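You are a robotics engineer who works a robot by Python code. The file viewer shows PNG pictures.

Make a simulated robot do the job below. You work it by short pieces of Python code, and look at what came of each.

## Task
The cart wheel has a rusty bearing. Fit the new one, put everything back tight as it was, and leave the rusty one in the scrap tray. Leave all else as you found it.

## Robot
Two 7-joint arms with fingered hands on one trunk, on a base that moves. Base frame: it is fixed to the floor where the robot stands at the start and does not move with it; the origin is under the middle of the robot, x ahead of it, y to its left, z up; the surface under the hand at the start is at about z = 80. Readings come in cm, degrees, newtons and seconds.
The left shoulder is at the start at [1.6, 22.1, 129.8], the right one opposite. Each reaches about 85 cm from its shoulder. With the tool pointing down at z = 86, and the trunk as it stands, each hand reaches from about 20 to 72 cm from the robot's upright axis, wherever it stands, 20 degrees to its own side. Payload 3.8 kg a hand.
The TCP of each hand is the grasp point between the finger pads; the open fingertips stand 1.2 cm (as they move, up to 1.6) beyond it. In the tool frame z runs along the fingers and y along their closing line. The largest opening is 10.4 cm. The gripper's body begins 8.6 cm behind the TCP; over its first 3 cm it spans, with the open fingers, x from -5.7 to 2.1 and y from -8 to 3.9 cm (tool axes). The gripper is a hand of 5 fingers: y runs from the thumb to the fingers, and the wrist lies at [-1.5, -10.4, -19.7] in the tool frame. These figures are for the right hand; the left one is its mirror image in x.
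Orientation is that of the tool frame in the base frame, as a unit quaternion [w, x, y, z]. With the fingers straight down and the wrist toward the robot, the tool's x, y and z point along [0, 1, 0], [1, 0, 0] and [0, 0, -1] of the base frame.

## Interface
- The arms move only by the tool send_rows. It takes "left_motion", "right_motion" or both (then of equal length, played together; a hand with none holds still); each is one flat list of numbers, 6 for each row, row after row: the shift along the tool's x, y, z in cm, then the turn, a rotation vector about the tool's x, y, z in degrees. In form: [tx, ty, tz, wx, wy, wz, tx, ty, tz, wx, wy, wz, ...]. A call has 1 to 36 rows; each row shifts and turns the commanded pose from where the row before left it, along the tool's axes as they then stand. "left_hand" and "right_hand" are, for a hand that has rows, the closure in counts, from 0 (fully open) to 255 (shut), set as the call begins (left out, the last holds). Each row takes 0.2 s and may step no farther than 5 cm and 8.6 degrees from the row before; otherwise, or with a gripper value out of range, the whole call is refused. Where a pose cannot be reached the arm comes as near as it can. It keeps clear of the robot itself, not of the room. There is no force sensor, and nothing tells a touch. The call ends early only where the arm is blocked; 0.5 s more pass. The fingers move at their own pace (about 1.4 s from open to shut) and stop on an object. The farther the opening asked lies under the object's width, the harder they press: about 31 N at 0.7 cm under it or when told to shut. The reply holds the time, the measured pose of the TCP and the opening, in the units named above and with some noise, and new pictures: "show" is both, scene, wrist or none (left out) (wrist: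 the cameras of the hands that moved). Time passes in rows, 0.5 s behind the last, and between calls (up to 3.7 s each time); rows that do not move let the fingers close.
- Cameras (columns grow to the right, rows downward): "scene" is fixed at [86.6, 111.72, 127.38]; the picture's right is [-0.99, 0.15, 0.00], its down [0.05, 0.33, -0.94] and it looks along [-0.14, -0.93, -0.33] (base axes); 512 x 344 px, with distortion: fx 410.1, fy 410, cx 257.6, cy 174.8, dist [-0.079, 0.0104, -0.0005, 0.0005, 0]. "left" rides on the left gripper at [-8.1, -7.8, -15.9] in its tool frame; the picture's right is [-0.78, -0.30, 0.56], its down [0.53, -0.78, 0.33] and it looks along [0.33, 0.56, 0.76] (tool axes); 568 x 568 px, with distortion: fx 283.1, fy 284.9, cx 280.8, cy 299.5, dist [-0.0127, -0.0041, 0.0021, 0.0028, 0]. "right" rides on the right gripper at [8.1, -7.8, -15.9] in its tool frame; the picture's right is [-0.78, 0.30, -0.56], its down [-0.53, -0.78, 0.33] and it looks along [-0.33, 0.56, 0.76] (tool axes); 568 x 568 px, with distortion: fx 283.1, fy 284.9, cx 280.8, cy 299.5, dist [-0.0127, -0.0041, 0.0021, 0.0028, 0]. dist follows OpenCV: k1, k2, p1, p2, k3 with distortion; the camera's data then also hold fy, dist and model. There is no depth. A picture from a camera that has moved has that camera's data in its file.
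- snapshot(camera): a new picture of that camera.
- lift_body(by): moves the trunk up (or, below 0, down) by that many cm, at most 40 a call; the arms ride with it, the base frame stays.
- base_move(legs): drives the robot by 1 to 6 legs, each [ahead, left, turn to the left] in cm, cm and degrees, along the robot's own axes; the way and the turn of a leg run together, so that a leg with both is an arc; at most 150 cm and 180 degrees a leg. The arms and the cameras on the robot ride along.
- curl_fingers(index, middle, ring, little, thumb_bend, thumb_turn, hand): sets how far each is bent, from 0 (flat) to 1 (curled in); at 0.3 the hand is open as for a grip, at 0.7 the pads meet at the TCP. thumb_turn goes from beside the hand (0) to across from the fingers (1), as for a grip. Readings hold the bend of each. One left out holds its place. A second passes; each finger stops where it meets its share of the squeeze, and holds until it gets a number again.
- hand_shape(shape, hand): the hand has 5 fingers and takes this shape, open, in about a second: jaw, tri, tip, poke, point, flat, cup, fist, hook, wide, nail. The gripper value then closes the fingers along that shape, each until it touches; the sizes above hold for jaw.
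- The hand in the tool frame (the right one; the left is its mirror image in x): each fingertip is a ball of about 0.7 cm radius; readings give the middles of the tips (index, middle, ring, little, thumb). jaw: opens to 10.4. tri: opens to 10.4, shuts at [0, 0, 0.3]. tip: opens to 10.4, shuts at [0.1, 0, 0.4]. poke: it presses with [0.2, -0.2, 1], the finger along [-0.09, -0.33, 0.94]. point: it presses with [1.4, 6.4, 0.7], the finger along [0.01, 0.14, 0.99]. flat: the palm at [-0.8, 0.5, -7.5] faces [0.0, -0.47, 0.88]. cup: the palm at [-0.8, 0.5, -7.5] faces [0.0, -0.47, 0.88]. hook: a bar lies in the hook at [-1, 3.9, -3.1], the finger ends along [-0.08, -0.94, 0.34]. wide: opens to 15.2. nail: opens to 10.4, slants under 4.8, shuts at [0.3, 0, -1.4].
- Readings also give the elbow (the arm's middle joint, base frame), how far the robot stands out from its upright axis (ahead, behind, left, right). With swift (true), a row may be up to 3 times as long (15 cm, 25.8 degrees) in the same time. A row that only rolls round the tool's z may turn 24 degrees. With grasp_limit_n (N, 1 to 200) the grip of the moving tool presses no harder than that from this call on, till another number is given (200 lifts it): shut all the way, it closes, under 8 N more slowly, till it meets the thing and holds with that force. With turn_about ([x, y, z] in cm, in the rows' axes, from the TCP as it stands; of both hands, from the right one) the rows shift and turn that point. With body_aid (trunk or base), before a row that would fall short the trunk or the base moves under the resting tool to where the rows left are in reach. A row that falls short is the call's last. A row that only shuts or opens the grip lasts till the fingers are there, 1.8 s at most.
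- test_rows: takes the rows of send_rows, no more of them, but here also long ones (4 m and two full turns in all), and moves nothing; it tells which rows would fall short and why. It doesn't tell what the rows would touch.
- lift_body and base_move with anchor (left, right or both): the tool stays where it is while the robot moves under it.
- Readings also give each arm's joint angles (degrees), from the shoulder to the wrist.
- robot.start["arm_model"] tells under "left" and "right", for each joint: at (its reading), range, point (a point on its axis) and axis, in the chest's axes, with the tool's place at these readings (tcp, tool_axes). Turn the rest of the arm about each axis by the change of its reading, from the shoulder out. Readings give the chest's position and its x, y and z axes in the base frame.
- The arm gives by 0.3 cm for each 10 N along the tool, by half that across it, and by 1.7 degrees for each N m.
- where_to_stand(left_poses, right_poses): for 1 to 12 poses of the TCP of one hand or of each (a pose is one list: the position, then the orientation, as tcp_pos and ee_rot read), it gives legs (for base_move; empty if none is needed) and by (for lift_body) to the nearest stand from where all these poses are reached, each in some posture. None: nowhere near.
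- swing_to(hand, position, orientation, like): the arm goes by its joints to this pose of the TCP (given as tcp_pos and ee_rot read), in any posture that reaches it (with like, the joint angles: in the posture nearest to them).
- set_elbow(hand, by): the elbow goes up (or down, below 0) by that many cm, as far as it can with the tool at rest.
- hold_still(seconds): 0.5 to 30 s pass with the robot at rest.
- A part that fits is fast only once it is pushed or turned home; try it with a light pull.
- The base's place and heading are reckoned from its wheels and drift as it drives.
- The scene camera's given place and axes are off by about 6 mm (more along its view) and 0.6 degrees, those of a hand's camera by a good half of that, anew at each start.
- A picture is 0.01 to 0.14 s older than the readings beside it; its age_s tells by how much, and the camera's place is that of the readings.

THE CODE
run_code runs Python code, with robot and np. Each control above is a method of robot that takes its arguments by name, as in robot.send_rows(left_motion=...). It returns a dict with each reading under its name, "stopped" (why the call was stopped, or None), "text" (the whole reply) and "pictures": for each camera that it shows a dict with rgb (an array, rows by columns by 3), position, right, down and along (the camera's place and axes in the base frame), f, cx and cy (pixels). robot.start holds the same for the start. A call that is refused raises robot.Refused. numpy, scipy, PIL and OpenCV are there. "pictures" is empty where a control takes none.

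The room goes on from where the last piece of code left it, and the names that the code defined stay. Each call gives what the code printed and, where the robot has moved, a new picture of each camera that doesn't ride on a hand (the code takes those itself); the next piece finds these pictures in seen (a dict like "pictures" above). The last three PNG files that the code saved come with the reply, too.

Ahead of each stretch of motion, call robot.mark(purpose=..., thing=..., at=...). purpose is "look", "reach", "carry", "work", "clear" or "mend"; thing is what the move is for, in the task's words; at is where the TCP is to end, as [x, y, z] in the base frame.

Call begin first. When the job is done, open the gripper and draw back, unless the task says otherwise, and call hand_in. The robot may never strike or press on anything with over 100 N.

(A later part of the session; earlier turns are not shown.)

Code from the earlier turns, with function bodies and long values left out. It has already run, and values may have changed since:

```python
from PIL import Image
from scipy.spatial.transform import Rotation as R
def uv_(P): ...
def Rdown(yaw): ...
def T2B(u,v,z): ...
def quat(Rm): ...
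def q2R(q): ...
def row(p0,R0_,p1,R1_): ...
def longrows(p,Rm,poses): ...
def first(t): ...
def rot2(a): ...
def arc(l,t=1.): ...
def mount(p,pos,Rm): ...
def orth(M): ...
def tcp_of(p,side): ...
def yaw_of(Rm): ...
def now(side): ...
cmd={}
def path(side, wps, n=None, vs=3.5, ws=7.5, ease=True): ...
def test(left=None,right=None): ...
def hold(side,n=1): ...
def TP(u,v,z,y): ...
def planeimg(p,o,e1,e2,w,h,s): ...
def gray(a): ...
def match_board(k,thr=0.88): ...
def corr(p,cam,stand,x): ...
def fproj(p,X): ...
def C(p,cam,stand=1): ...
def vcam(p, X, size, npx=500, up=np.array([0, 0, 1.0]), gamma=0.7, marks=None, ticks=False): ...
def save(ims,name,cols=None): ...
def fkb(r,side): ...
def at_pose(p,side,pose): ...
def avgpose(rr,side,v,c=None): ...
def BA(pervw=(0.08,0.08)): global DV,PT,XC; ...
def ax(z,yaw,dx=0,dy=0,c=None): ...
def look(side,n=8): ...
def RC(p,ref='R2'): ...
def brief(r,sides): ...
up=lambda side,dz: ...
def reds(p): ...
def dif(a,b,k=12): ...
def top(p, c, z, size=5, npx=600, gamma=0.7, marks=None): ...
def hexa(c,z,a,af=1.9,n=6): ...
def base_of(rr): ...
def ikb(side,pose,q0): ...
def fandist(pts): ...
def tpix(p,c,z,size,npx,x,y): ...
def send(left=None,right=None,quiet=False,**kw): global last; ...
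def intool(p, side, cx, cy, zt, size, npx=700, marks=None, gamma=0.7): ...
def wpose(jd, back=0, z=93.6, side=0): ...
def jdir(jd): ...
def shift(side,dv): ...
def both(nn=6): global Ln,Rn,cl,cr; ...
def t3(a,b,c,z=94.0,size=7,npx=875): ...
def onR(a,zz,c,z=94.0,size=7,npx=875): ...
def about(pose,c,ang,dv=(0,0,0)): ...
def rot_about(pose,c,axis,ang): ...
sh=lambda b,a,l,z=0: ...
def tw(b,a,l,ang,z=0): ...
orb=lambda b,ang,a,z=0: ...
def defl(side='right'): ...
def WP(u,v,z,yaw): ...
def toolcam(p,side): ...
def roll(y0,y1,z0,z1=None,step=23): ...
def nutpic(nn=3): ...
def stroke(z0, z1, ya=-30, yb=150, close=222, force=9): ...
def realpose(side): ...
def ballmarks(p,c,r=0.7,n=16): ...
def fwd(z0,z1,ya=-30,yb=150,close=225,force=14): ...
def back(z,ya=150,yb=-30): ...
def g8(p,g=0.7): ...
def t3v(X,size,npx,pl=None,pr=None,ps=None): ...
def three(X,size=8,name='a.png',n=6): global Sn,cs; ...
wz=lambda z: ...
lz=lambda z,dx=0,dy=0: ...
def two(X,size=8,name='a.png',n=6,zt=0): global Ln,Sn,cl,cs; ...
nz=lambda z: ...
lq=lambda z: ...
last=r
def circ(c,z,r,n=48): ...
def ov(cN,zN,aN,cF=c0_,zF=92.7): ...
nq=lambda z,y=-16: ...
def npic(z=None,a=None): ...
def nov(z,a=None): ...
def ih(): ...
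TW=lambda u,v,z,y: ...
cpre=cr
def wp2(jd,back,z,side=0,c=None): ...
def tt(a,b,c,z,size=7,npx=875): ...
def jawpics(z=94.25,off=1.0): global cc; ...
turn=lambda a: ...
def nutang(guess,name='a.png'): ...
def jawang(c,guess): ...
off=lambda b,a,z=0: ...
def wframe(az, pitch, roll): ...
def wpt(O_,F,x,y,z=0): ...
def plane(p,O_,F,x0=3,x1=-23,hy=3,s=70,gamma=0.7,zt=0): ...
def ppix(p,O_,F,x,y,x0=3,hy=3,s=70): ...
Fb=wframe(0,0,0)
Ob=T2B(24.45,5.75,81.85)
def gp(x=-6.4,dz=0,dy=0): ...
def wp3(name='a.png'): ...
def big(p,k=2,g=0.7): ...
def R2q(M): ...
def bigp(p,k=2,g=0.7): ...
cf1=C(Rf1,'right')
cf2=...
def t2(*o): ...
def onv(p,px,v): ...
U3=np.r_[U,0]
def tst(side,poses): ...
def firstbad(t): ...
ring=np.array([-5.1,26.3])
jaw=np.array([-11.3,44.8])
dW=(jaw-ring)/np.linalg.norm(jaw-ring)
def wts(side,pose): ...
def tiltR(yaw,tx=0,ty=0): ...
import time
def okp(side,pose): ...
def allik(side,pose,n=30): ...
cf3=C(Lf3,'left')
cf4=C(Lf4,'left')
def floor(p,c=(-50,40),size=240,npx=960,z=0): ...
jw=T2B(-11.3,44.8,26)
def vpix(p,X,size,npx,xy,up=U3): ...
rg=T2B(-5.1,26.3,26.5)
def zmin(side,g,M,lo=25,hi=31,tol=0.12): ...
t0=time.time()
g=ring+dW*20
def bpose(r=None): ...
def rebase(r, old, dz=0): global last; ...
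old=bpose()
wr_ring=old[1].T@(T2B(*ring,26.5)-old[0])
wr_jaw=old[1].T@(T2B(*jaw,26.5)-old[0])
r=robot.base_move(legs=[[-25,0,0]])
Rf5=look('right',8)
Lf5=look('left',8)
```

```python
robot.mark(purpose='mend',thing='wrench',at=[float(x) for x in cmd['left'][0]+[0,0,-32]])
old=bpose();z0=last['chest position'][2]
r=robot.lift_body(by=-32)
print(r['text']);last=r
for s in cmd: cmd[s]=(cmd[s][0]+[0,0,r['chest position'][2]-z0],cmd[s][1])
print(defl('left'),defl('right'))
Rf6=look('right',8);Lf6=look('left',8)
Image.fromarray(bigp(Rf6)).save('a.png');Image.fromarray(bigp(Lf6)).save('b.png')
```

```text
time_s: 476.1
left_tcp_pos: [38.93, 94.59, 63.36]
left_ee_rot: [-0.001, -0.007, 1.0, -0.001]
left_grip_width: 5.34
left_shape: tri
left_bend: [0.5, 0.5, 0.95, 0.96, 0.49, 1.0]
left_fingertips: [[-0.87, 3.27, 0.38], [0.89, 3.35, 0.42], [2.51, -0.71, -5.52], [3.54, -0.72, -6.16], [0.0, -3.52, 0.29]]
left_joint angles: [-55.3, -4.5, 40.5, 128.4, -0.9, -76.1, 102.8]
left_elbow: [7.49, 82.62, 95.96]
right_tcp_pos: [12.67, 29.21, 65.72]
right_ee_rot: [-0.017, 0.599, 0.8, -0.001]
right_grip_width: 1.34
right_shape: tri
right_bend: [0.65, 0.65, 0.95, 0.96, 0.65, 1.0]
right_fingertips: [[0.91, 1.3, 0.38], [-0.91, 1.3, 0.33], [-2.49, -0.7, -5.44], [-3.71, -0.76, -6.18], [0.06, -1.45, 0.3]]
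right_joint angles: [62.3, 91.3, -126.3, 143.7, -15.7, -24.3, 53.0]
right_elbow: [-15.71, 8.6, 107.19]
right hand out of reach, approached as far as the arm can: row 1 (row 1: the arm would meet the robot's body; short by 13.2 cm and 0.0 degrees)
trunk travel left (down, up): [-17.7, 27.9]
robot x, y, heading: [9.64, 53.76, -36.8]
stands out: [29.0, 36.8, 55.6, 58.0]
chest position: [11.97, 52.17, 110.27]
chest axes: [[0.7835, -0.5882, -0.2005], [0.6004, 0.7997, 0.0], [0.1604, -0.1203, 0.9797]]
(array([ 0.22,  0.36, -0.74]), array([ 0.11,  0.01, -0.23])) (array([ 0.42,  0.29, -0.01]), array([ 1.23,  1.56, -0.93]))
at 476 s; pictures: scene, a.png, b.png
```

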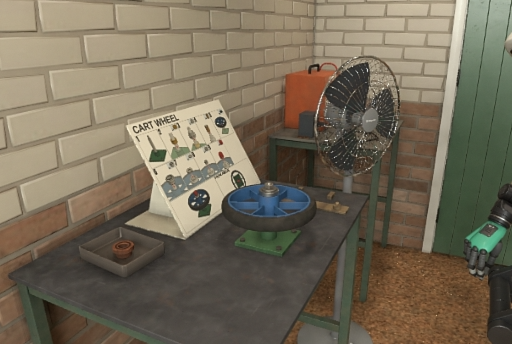

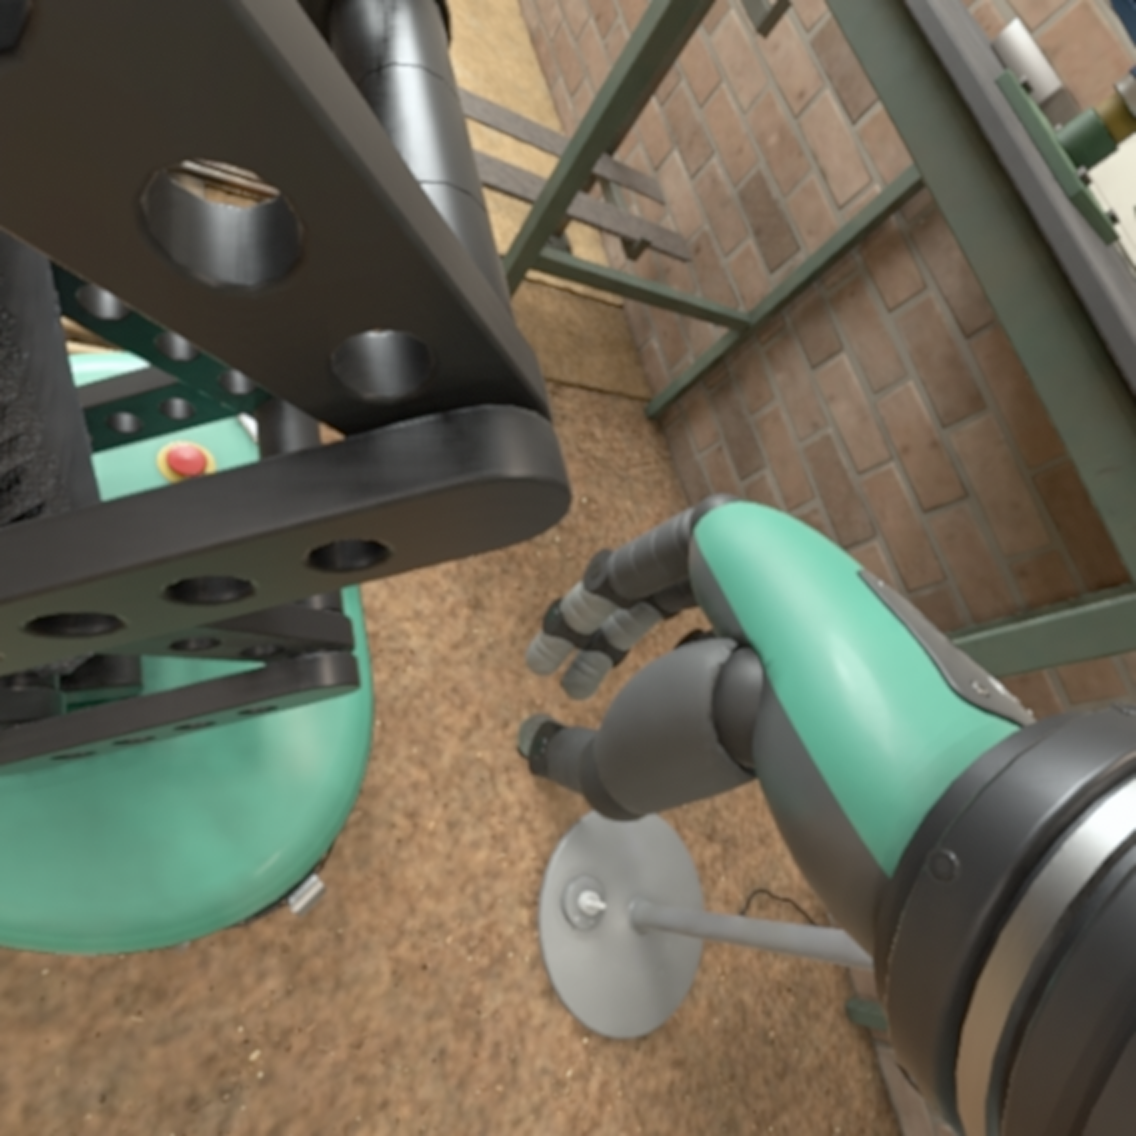

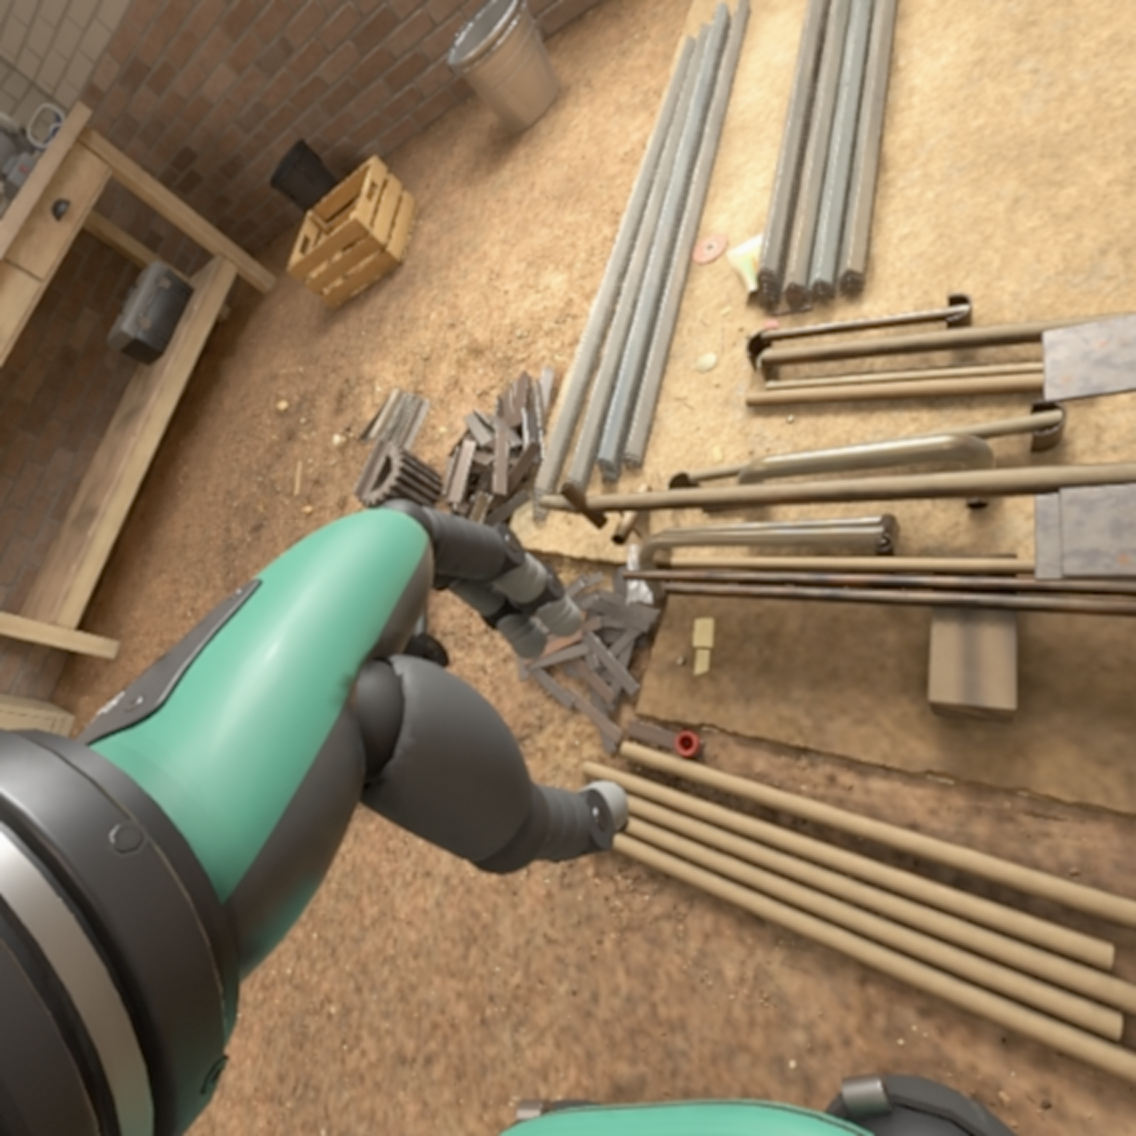

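```python
BP=np.array([9.645,53.76,0]);BH=-36.87
def setb(x,y,h):
    global BP,BH,BR
    BP=np.array([x,y,0.]);BH=h;BR=R.from_euler('z',h,degrees=True).as_matrix()
setb(9.645,53.76,-36.87)
RB=lambda a,l,z:BP+BR@np.array([a,l,z],float)
rb_=lambda P:(np.array(P,float)-BP)@BR
def RP(a,l,z,yaw,tx=0,ty=0): return (RB(a,l,z),Rdown(yaw+BH)@R.from_euler('y',ty,degrees=True).as_matrix()@R.from_euler('x',tx,degrees=True).as_matrix())
def resync(side,off=(0,0,0.2)):
    ps=[now(side) for i in range(4)];pf,Rf=fkb(last,side)
    p=np.mean([a for a,b in ps]+[pf,np.array(last[side+'_tcp_pos'])],0);M=orth(np.mean([b for a,b in ps]+[Rf,q2R(last[side+'_ee_rot'])],0))
    cmd[side]=(p-np.array(off),M)
resync('left');resync('right')
for s in cmd: print(s,rb_(cmd[s][0]).round(1),yaw_of(cmd[s][1])-BH,cmd[s][1][:,2].round(3))
print(rb_(last['chest position']))
pl=path('left',[RP(10,42,60,70),RP(15,30,56,21,0,-15)],vs=4,ws=8.4)
pr=path('right',[RP(33,-30,66,30)],n=len(pl))
print(len(pl),tst('left',pl),tst('right',pr))
print(rb_(T2B(3,3,0)),rb_(T2B(0,24,0)),rb_(T2B(8.2,-21.7,0)))
```

```text
left [-0.9 50.2 63.2] 127.56202730557635 [ 0.    -0.002 -1.   ]
right [ 17.1 -17.8  65.5] 53.38115548378391 [-0.028  0.02  -0.999]
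[  2.81399978   0.12300503 110.27      ]
15 every row is in reach every row is in reach
[ 54.80250297 -19.36340489   0.        ] [50.86388205  1.48095322  0.        ] [ 61.10481881 -43.80539366   0.        ]
at 476 s; pictures: scene
```

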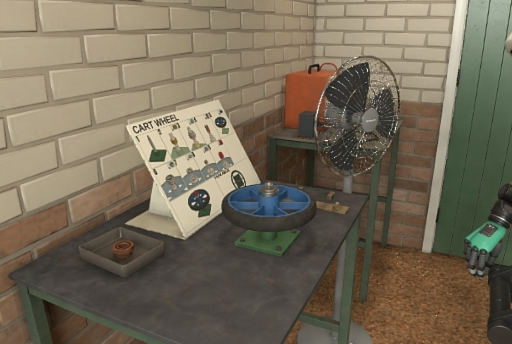

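```python
def lift(by):
    global last
    p0={s:np.array(last[s+'_tcp_pos']) for s in cmd};z0=last['chest position'][2]
    r=robot.lift_body(by=by);last=r
    print([l for l in r['text'].split('\n') if not l.startswith(('left_','right_'))],r['stopped'])
    for s in cmd: resync(s);print(s,(cmd[s][0]-p0[s]).round(1),rb_(cmd[s][0]).round(1),r[s+'_joint angles'],'elbow',rb_(r[s+'_elbow']).round(0))
    return r
robot.mark(purpose='mend',thing='wrench',at=[float(x) for x in RB(15,30,43)])
send(left=pl,right=pr)
Ld1=look('left',8)
lift(-13)
last=robot.hand_shape(shape='nail',hand='left');print(last['left_fingertips'],last['left_grip_width'])
Ld2=look('left',10)
Image.fromarray(bigp(Ld1)).save('a.png');Image.fromarray(bigp(Ld2)).save('b.png')
```

```text
left t 479.8 cmd [39.65 68.76 56.  ] yaw 18.4 w 5.34 q [-63.9, 22.6, 8.0, 119.9, -24.5, -8.1, 73.7] stop None
   read [ 0.01 -0.02  0.2 ] [-0.04 -0.19  0.07] fk [0.05 0.02 0.27] [-0.   -0.2   0.05] cam [-0.12 -0.04  0.29] [-0.07 -0.16  0.09] chest [12.0, 52.13, 110.3]
   tips [[-0.87, 3.27, 0.38], [0.89, 3.35, 0.42], [2.51, -0.71, -5.52], [3.54, -0.72, -6.16], [0.0, -3.52, 0.29]]
right t 479.8 cmd [18.04  9.96 66.  ] yaw 27.4 w 1.34 q [66.0, 95.1, -106.1, 127.2, 20.8, -15.9, 45.7] stop None
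   read [0.29 0.01 0.26] [ 0.1   0.24 -0.19] fk [0.27 0.01 0.23] [ 0.19  0.12 -0.27] cam [ 0.1  -0.14  0.1 ] [ 0.07  0.29 -0.16] chest [12.0, 52.13, 110.3]
   tips [[0.91, 1.3, 0.38], [-0.91, 1.3, 0.33], [-2.49, -0.7, -5.44], [-3.71, -0.76, -6.18], [0.06, -1.45, 0.3]]
['time_s: 482.1', 'trunk travel left (down, up): [-4.7, 40.9]', 'robot x, y, heading: [9.64, 53.77, -36.8]', 'stands out: [38.4, 36.8, 38.5, 57.4]', 'chest position: [16.96, 48.43, 95.13]', 'chest axes: [[0.7268, -0.5456, -0.4172], [0.6004, 0.7997, 0.0001], [0.3336, -0.2505, 0.9088]]'] None
left [ -0.    0.  -13.2] [15. 30. 43.] [-62.8, 14.5, 12.9, 123.6, -11.3, 1.9, 56.1] elbow [-15.  30.  89.]
right [ -0.3   0.  -13.2] [ 32.9 -30.   53. ] [58.4, 107.4, -92.9, 138.3, -7.6, -13.7, 71.2] elbow [  9. -51.  98.]
[[-0.03, 5.76, 0.2], [0.87, -0.41, -4.44], [2.51, -0.71, -5.52], [3.54, -0.72, -6.16], [0.02, -6.08, 0.21]] 10.36
at 483 s; pictures: scene, a.png, b.png
```

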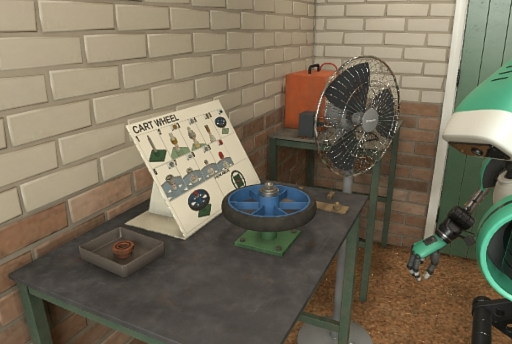

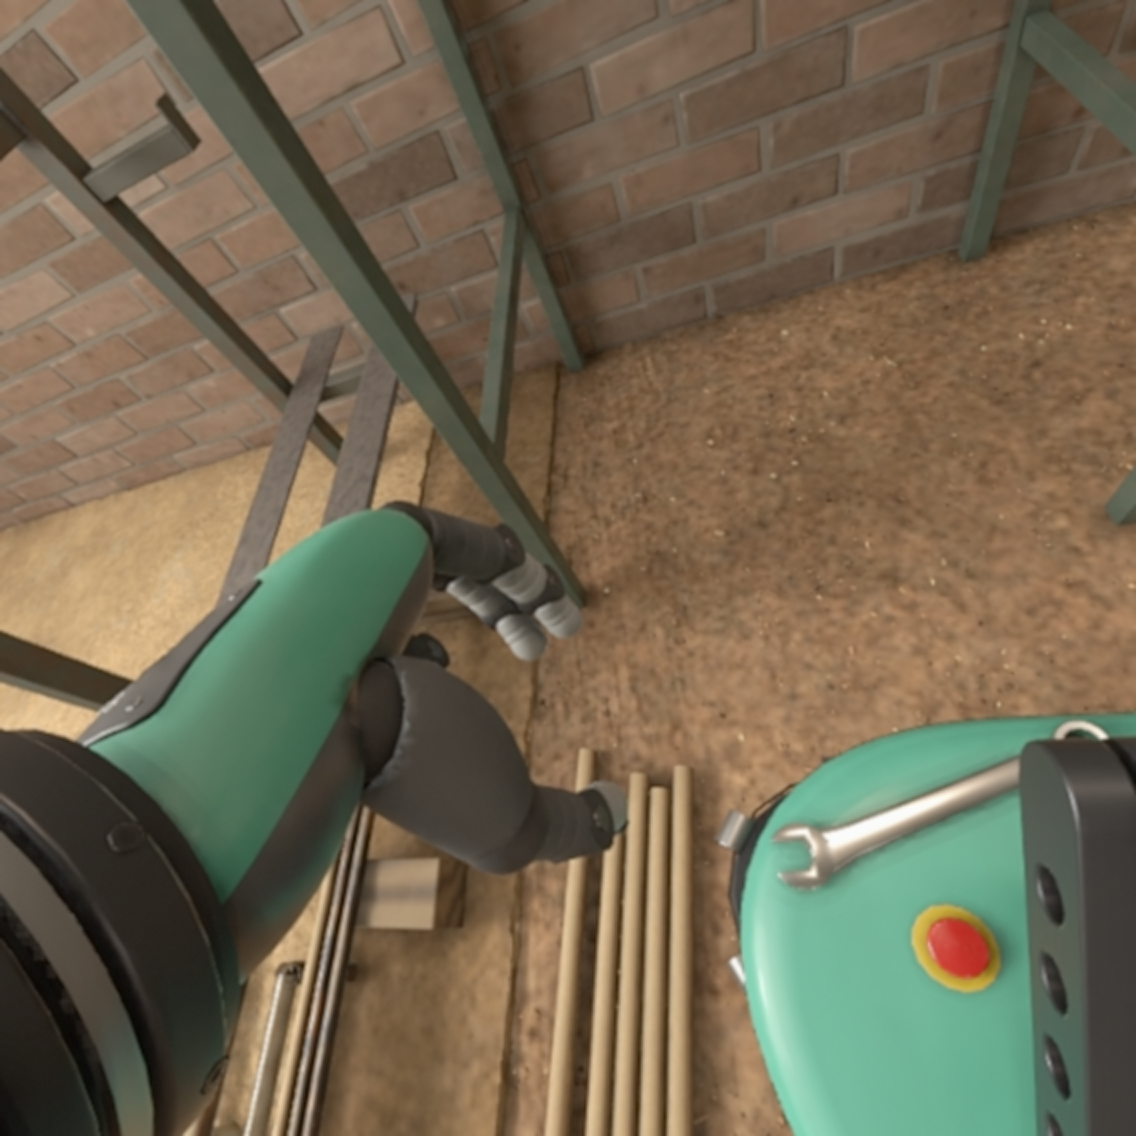

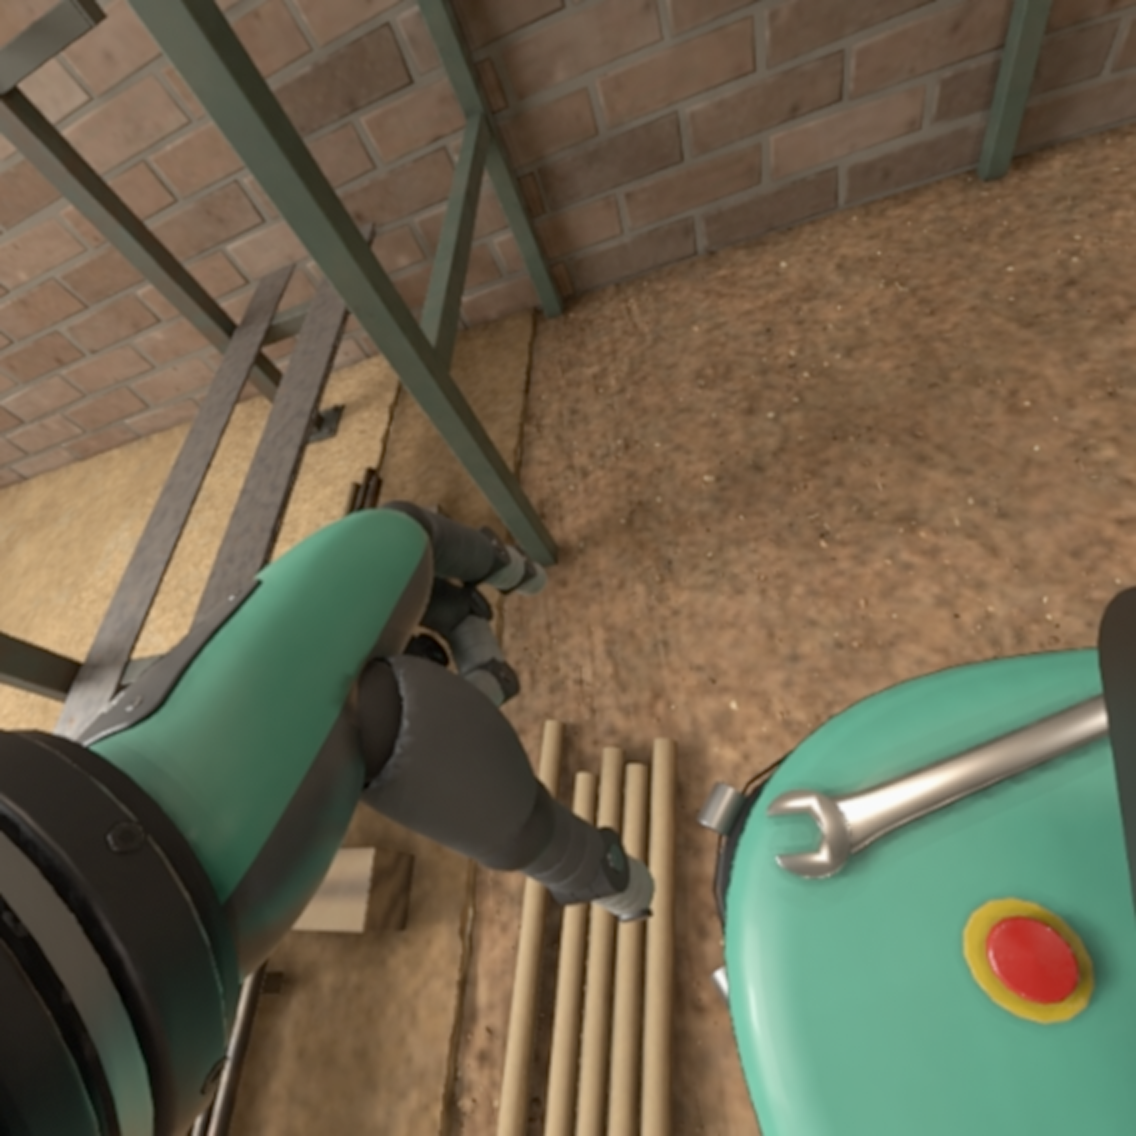

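```python
cd1=C(Ld1,'left');cd2=C(Ld2,'left')
def moved(p,old,new):
    # the picture as if taken with the base standing at 'new' (for things that ride on the robot)
    q=dict(p);M=new[1]@old[1].T;q['position']=new[0]+M@(p['position']-old[0])
    for k in ('right','down','along'): q[k]=M@p[k]
    return q
B0=(np.array([30.14,38.76,0]),R.from_euler('z',-36.9,degrees=True).as_matrix())
cf2m=moved(cf2,B0,(BP,BR));cf1m=moved(cf1,B0,(BP,BR))
print([rb_(c['position']).round(1) for c in (cd1,cd2,cf2m)])
az=np.degrees(np.arctan2(21.45-3.2,13.3-20.3))
def dframe(az,pitch=0,roll=0): return Rdown(az-90+BH)@R.from_euler('y',pitch,degrees=True).as_matrix()@R.from_euler('x',roll,degrees=True).as_matrix()
Od=RB(13.3,21.45,26.5);Fd=dframe(az)
print(az)
save([plane(cpre,Ob,Fb,3,-23,3,70)]+[plane(c,Od,Fd,3,-23,3,70) for c in (cd2,cd1,cf2m)],'a.png',1)
```

```text
[array([ 9. , 23.5, 73.7]), array([ 8.9, 23.5, 60.6]), array([ 20.2,  36.2, 112.1])]
110.98489783588221
at 483 s; pictures: a.png
```

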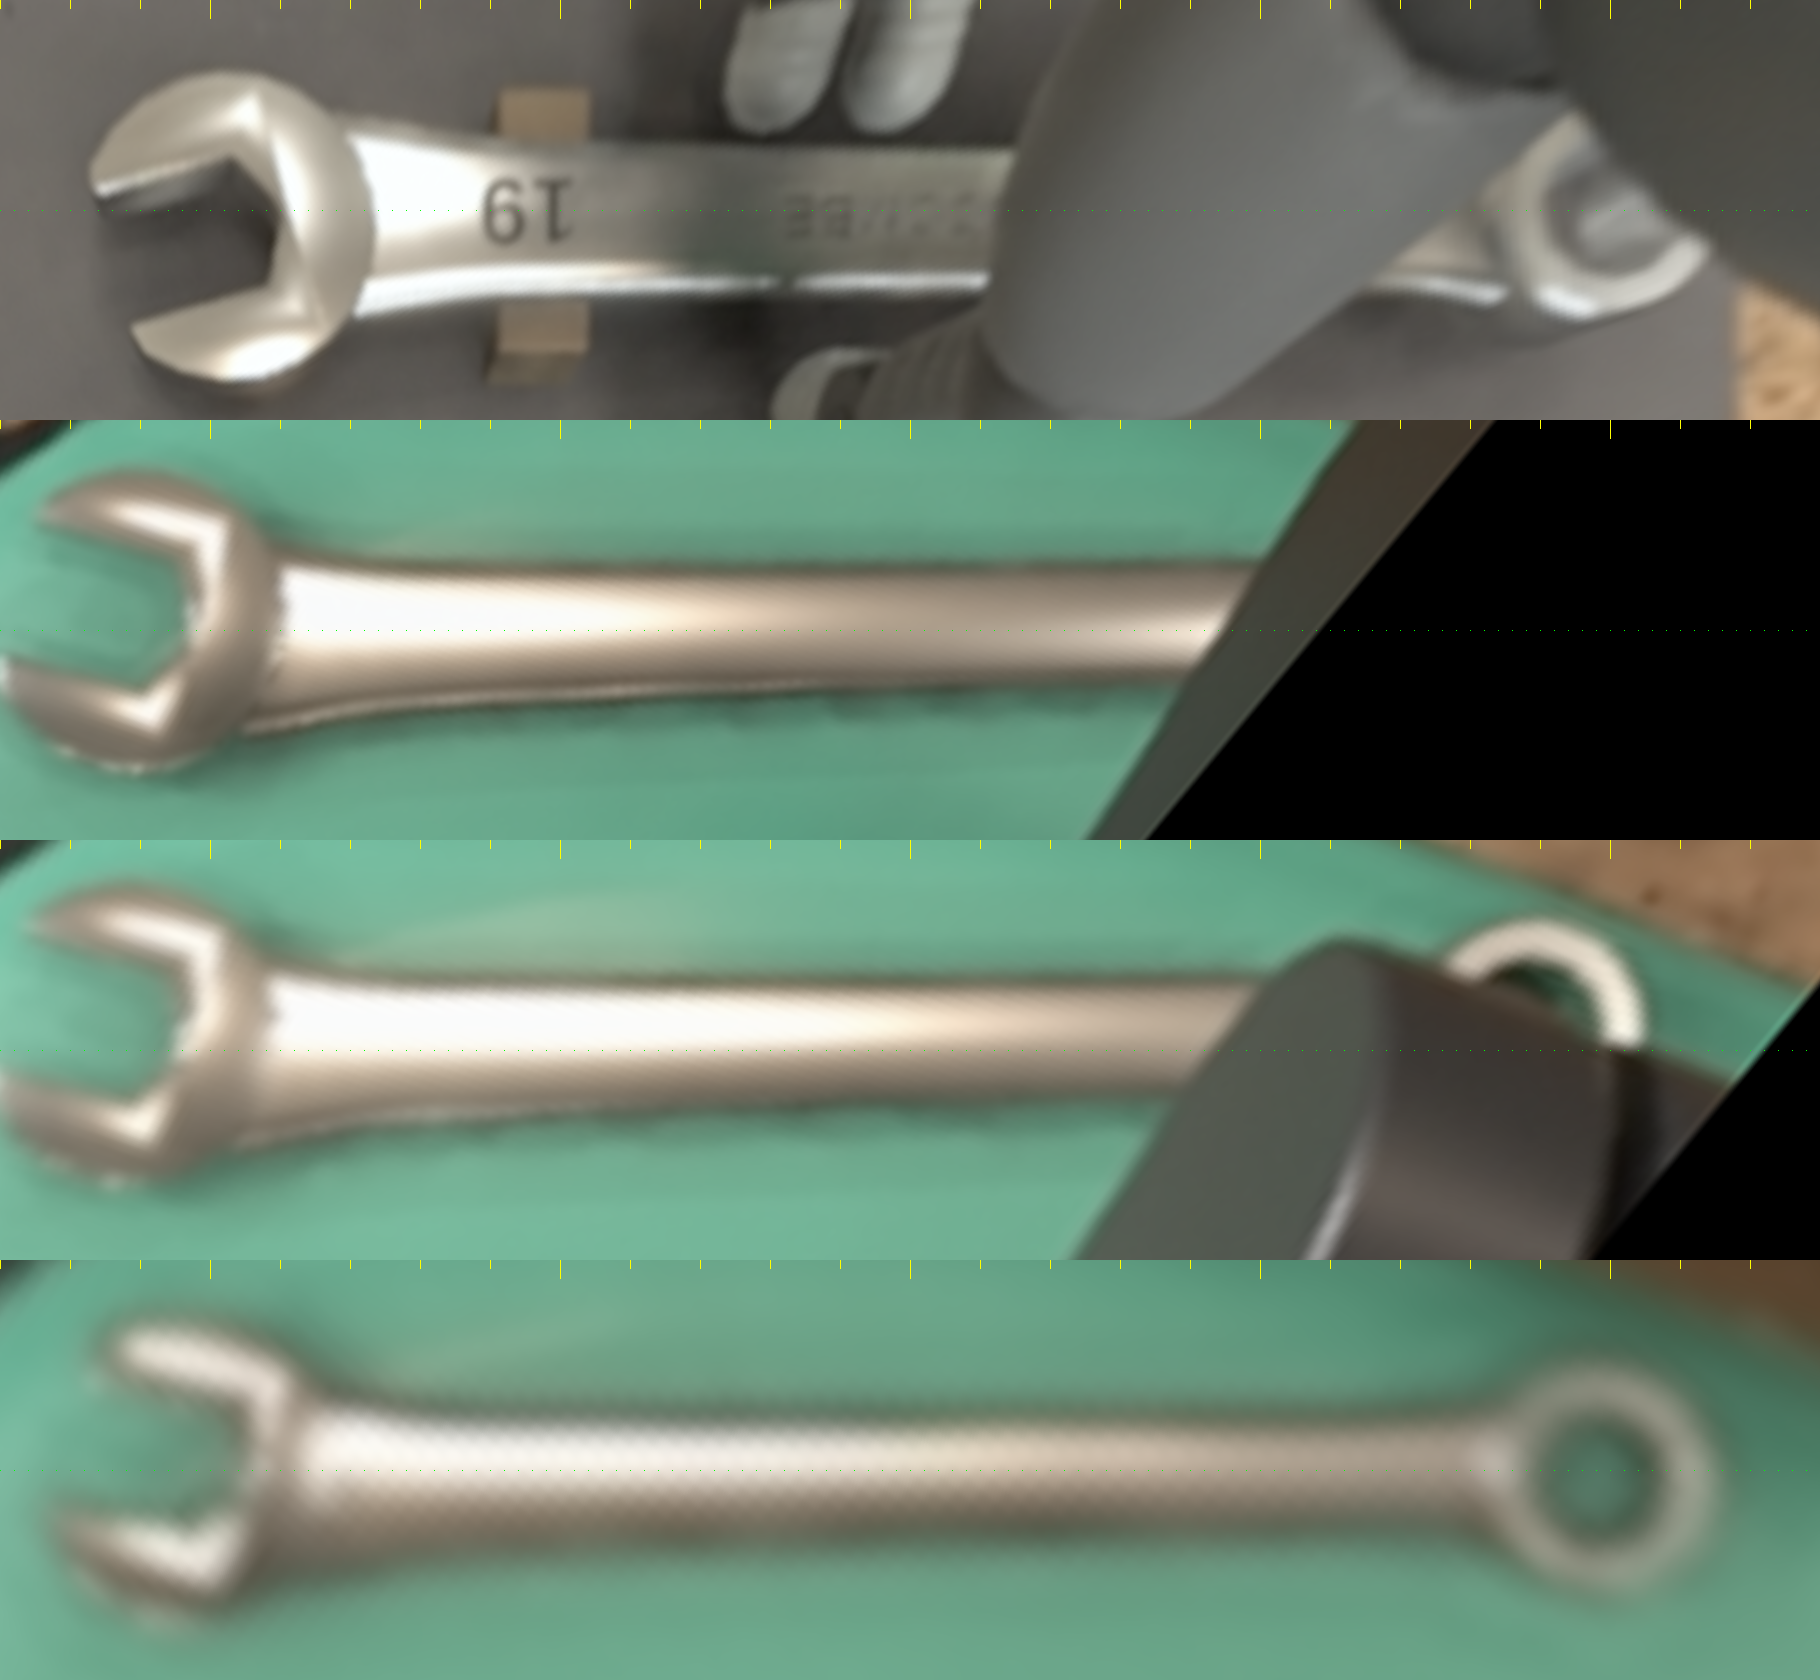

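```python
Od=RB(13.3,21.45,27.3)+1.1*Fd[:,0]+0.1*Fd[:,1]
print('seat',rb_(Od),'yaw',az-90)
def dg(s,z,ty=0,tx=0,dy=0):
    P_=Od-s*Fd[:,0]+dy*Fd[:,1];P_[2]=z
    return (P_,Fd@R.from_euler('y',ty,degrees=True).as_matrix()@R.from_euler('x',tx,degrees=True).as_matrix())
for ty in (0,-10,-20,-30):
    for s in (4,6,8,10):
        zs=np.arange(34,24,-0.33)
        ps=[dg(s,36,ty)]+[dg(s,z,ty) for z in zs]
        t=tst('left',ps);fb=firstbad(t)
        print(ty,s,rb_(ps[0][0]).round(1)[:2],fb,round(zs[fb[0]-2],2) if fb and fb[0]>1 else '')
```

```text
seat [12.99943344 22.51285453 27.3       ] yaw 20.984897835882208
0 4 [14.4 18.8] (1, "the arm would meet the robot's body", 3.4) 
0 6 [15.1 16.9] (1, "the arm would meet the robot's body", 5.0) 
0 8 [15.9 15. ] (1, "the arm would meet the robot's body", 6.7) 
0 10 [16.6 13.2] (1, "the arm would meet the robot's body", 8.2) 
-10 4 [14.4 18.8] (1, "the arm would meet the robot's body", 1.3) 
-10 6 [15.1 16.9] (1, "the arm would meet the robot's body", 3.3) 
-10 8 [15.9 15. ] (1, "the arm would meet the robot's body", 5.4) 
-10 10 [16.6 13.2] (1, "the arm would meet the robot's body", 7.4) 
-20 4 [14.4 18.8] (1, "the arm would meet the robot's body", 1.3) 
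-20 6 [15.1 16.9] (1, "the arm would meet the robot's body", 3.5) 
-20 8 [15.9 15. ] (1, "the arm would meet the robot's body", 5.4) 
-20 10 [16.6 13.2] (1, "the arm would meet the robot's body", 7.4) 
-30 4 [14.4 18.8] (1, "the arm would meet the robot's body", 1.4) 
-30 6 [15.1 16.9] (1, "the arm would meet the robot's body", 3.5) 
-30 8 [15.9 15. ] (1, "the arm would meet the robot's body", 5.4) 
-30 10 [16.6 13.2] (1, "the arm would meet the robot's body", 7.4)
at 483 s; pictures: scene
```

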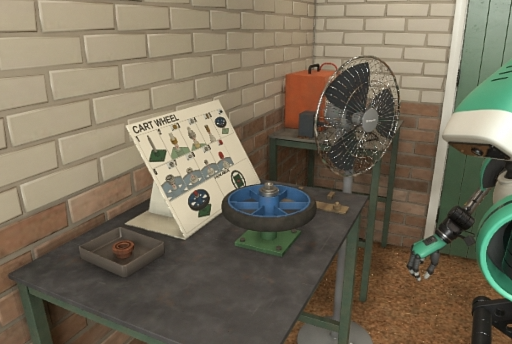

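```python
tg=dg(1.5,32.5,-20)
ps=path('left',[tg]);print(len(ps),tst('left',ps))
robot.mark(purpose='mend',thing='wrench',at=[float(x) for x in tg[0]])
if 'every row' in tst('left',ps):
    send(left=ps,left_hand=172,grasp_limit_n=12)
    Ld3=look('left',12);cd3=C(Ld3,'left')
    print(rb_(cd3['position']))
    Image.fromarray(bigp(Ld3)).save('a.png')
    save([plane(cpre,Ob,Fb,3,-15,3,100)]+[plane(c,Od,Fd,3,-15,3,100) for c in (cd3,cd2)],'b.png',1)
    for ty in (-10,-20,-30,-40):
        for z in (29,28):
            ss=np.arange(2,13,0.33)
            ps=[dg(1.5,z,ty)]+[dg(s,z,ty) for s in ss];fb=firstbad(tst('left',ps))
            print(ty,z,fb,round(ss[fb[0]-2],2) if fb and fb[0]>1 else '')
        zs=np.arange(30,24,-0.2)
        ps=[dg(2,30.2,ty)]+[dg(2,z,ty) for z in zs];fb=firstbad(tst('left',ps));print('   zmin',fb,round(zs[fb[0]-2],2) if fb and fb[0]>1 else '')
```

```text
6 every row is in reach
left t 484.8 cmd [33.14 62.53 32.5 ] yaw 18.4 w 3.62 q [-44.2, 3.0, 2.1, 99.9, -15.9, 10.9, 47.8] stop None
   read [-0.   -0.11  0.08] [ 0.11 -0.    0.04] fk [ 0.03 -0.18  0.09] [ 0.08 -0.14  0.15] cam [-0.1  -0.11  0.02] [0.18 0.01 0.1 ] chest [16.88, 48.3, 95.09]
   tips [[-0.19, 2.42, -1.42], [0.96, -0.39, -4.64], [2.53, -0.65, -5.58], [3.67, -0.87, -6.24], [-0.09, -2.68, -1.43]]
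[ 7.07836023 15.96120756 50.31856408]
-10 29 (6, "the arm would meet the robot's body", 0.6) 3.32
-10 28 (5, "the arm would meet the robot's body", 0.5) 2.99
   zmin (26, "the arm would meet the robot's body", 0.3) 25.2
-20 29 (13, "the arm would meet the robot's body", 0.3) 5.63
-20 28 (14, "the arm would meet the robot's body", 0.4) 5.96
   zmin None 
-30 29 (17, "the arm would meet the robot's body", 0.4) 6.95
-30 28 (18, "the arm would meet the robot's body", 0.5) 7.28
   zmin (26, "the arm would meet the robot's body", 0.4) 25.2
-40 29 (21, "the arm would meet the robot's body", 0.4) 8.27
-40 28 (23, "the arm would meet the robot's body", 0.4) 8.93
   zmin (24, "the arm would meet the robot's body", 0.5) 25.6
at 485 s; pictures: scene, a.png, b.png
```

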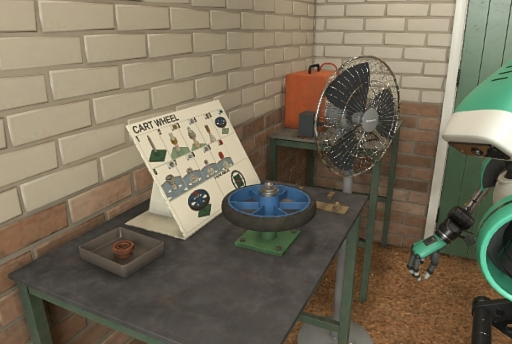

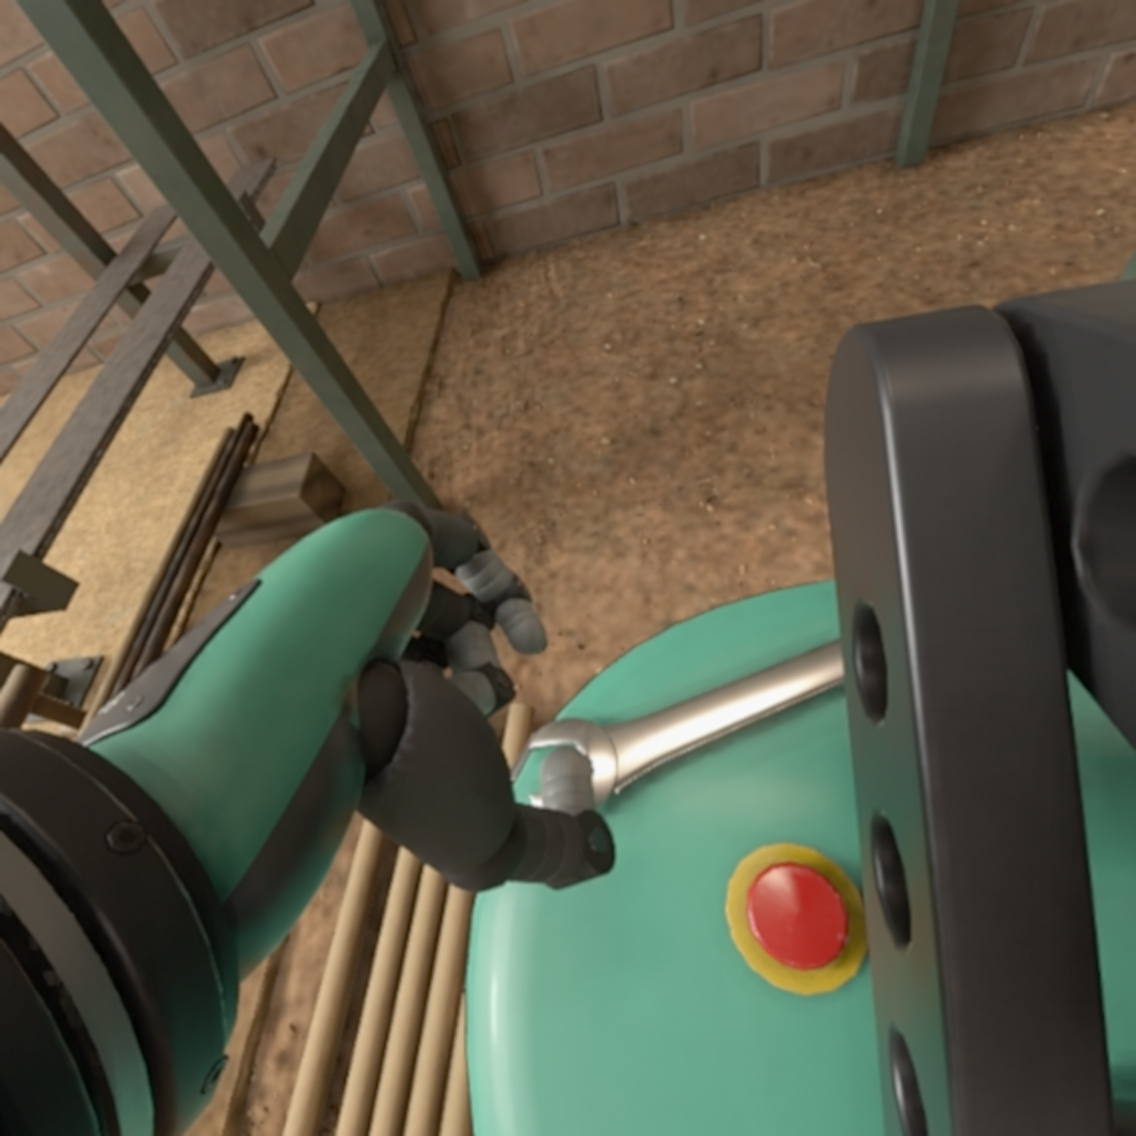

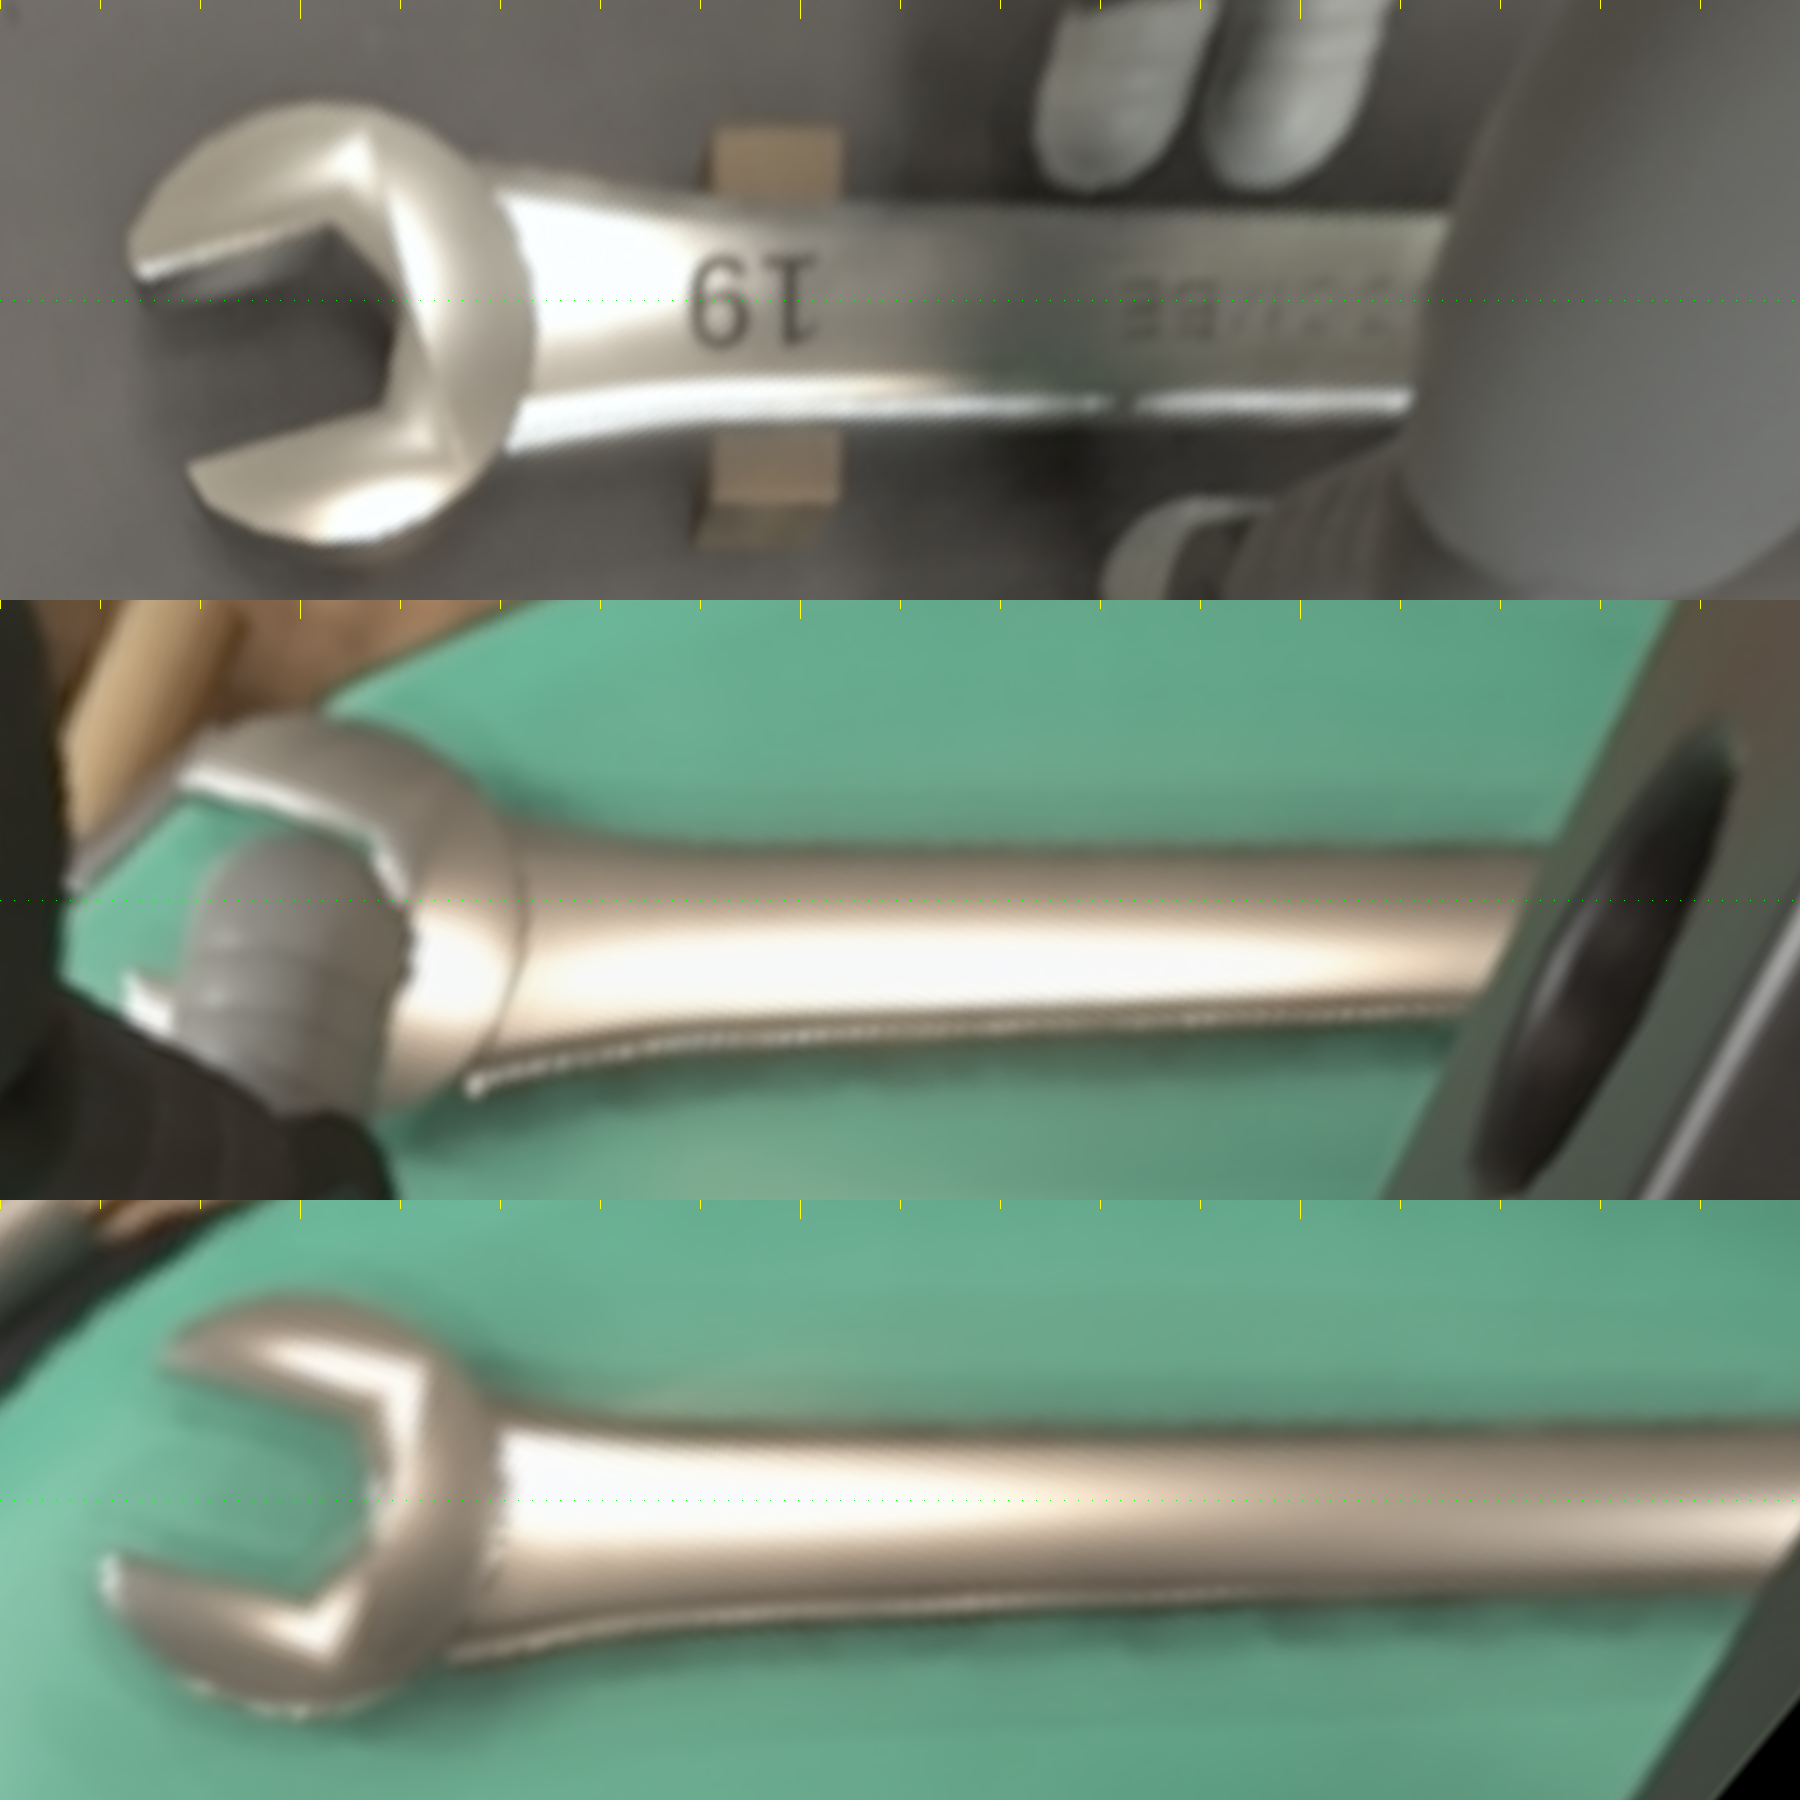

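```python
Od=RB(13.3,21.45,26.4)+1.17*Fd[:,0]+0.15*Fd[:,1]
Fd=dframe(az+0.5)
save([plane(cpre,Ob,Fb,3,-15,3,100)]+[plane(c,Od,Fd,3,-15,3,100) for c in (cd3,cd2)],'b.png',1)
def probe(side,mk,zs,z0=31):
    ps=[mk(z0)]+[mk(z) for z in zs];t=tst(side,ps);fb=firstbad(t)
    if fb is None: return t[:60]
    if fb[0]==1: return 'no:'+fb[1][:12]
    return round(zs[fb[0]-2]+fb[2],2),fb[1][:14]
for ty in (-10,-20,-30):
    print(ty,[ (s,probe('left',lambda z:dg(s,z,ty),np.arange(27,20,-0.2))) for s in (5,2,0,-2,-3,-4,-5,-6)])
print(0,[ (s,probe('left',lambda z:dg(s,z,0),np.arange(27,20,-0.2))) for s in (2,0,-2,-3,-4,-5,-6,-8)])
```

```text
-10 [(5, 'no:the arm woul'), (2, (np.float64(25.6), 'the arm would ')), (0, (np.float64(25.6), 'the arm would ')), (-2, (np.float64(25.6), 'the arm would ')), (-3, (np.float64(25.6), 'the arm would ')), (-4, (np.float64(25.6), 'the arm would ')), (-5, (np.float64(25.6), 'the arm would ')), (-6, (np.float64(25.6), 'the arm would '))]
-20 [(5, 'every row is in reach'), (2, 'every row is in reach'), (0, 'every row is in reach'), (-2, 'every row is in reach'), (-3, 'every row is in reach'), (-4, (np.float64(25.7), 'the arm would ')), (-5, (np.float64(25.7), 'the arm would ')), (-6, (np.float64(25.7), 'the arm would '))]
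-30 [(5, (np.float64(25.7), 'the arm would ')), (2, (np.float64(25.7), 'the arm would ')), (0, (np.float64(25.7), 'the arm would ')), (-2, (np.float64(25.7), 'the arm would ')), (-3, (np.float64(25.7), 'the arm would ')), (-4, (np.float64(25.7), 'the arm would ')), (-5, (np.float64(25.7), 'the arm would ')), (-6, (np.float64(25.7), 'the arm would '))]
0 [(2, 'no:the arm woul'), (0, 'no:the arm woul'), (-2, (np.float64(25.5), 'the arm would ')), (-3, (np.float64(25.5), 'the arm would ')), (-4, (np.float64(25.4), 'the arm would ')), (-5, (np.float64(25.4), 'the arm would ')), (-6, (np.float64(25.4), 'the arm would ')), (-8, (np.float64(25.2), 'the arm would '))]
at 485 s; pictures: scene, b.png
```

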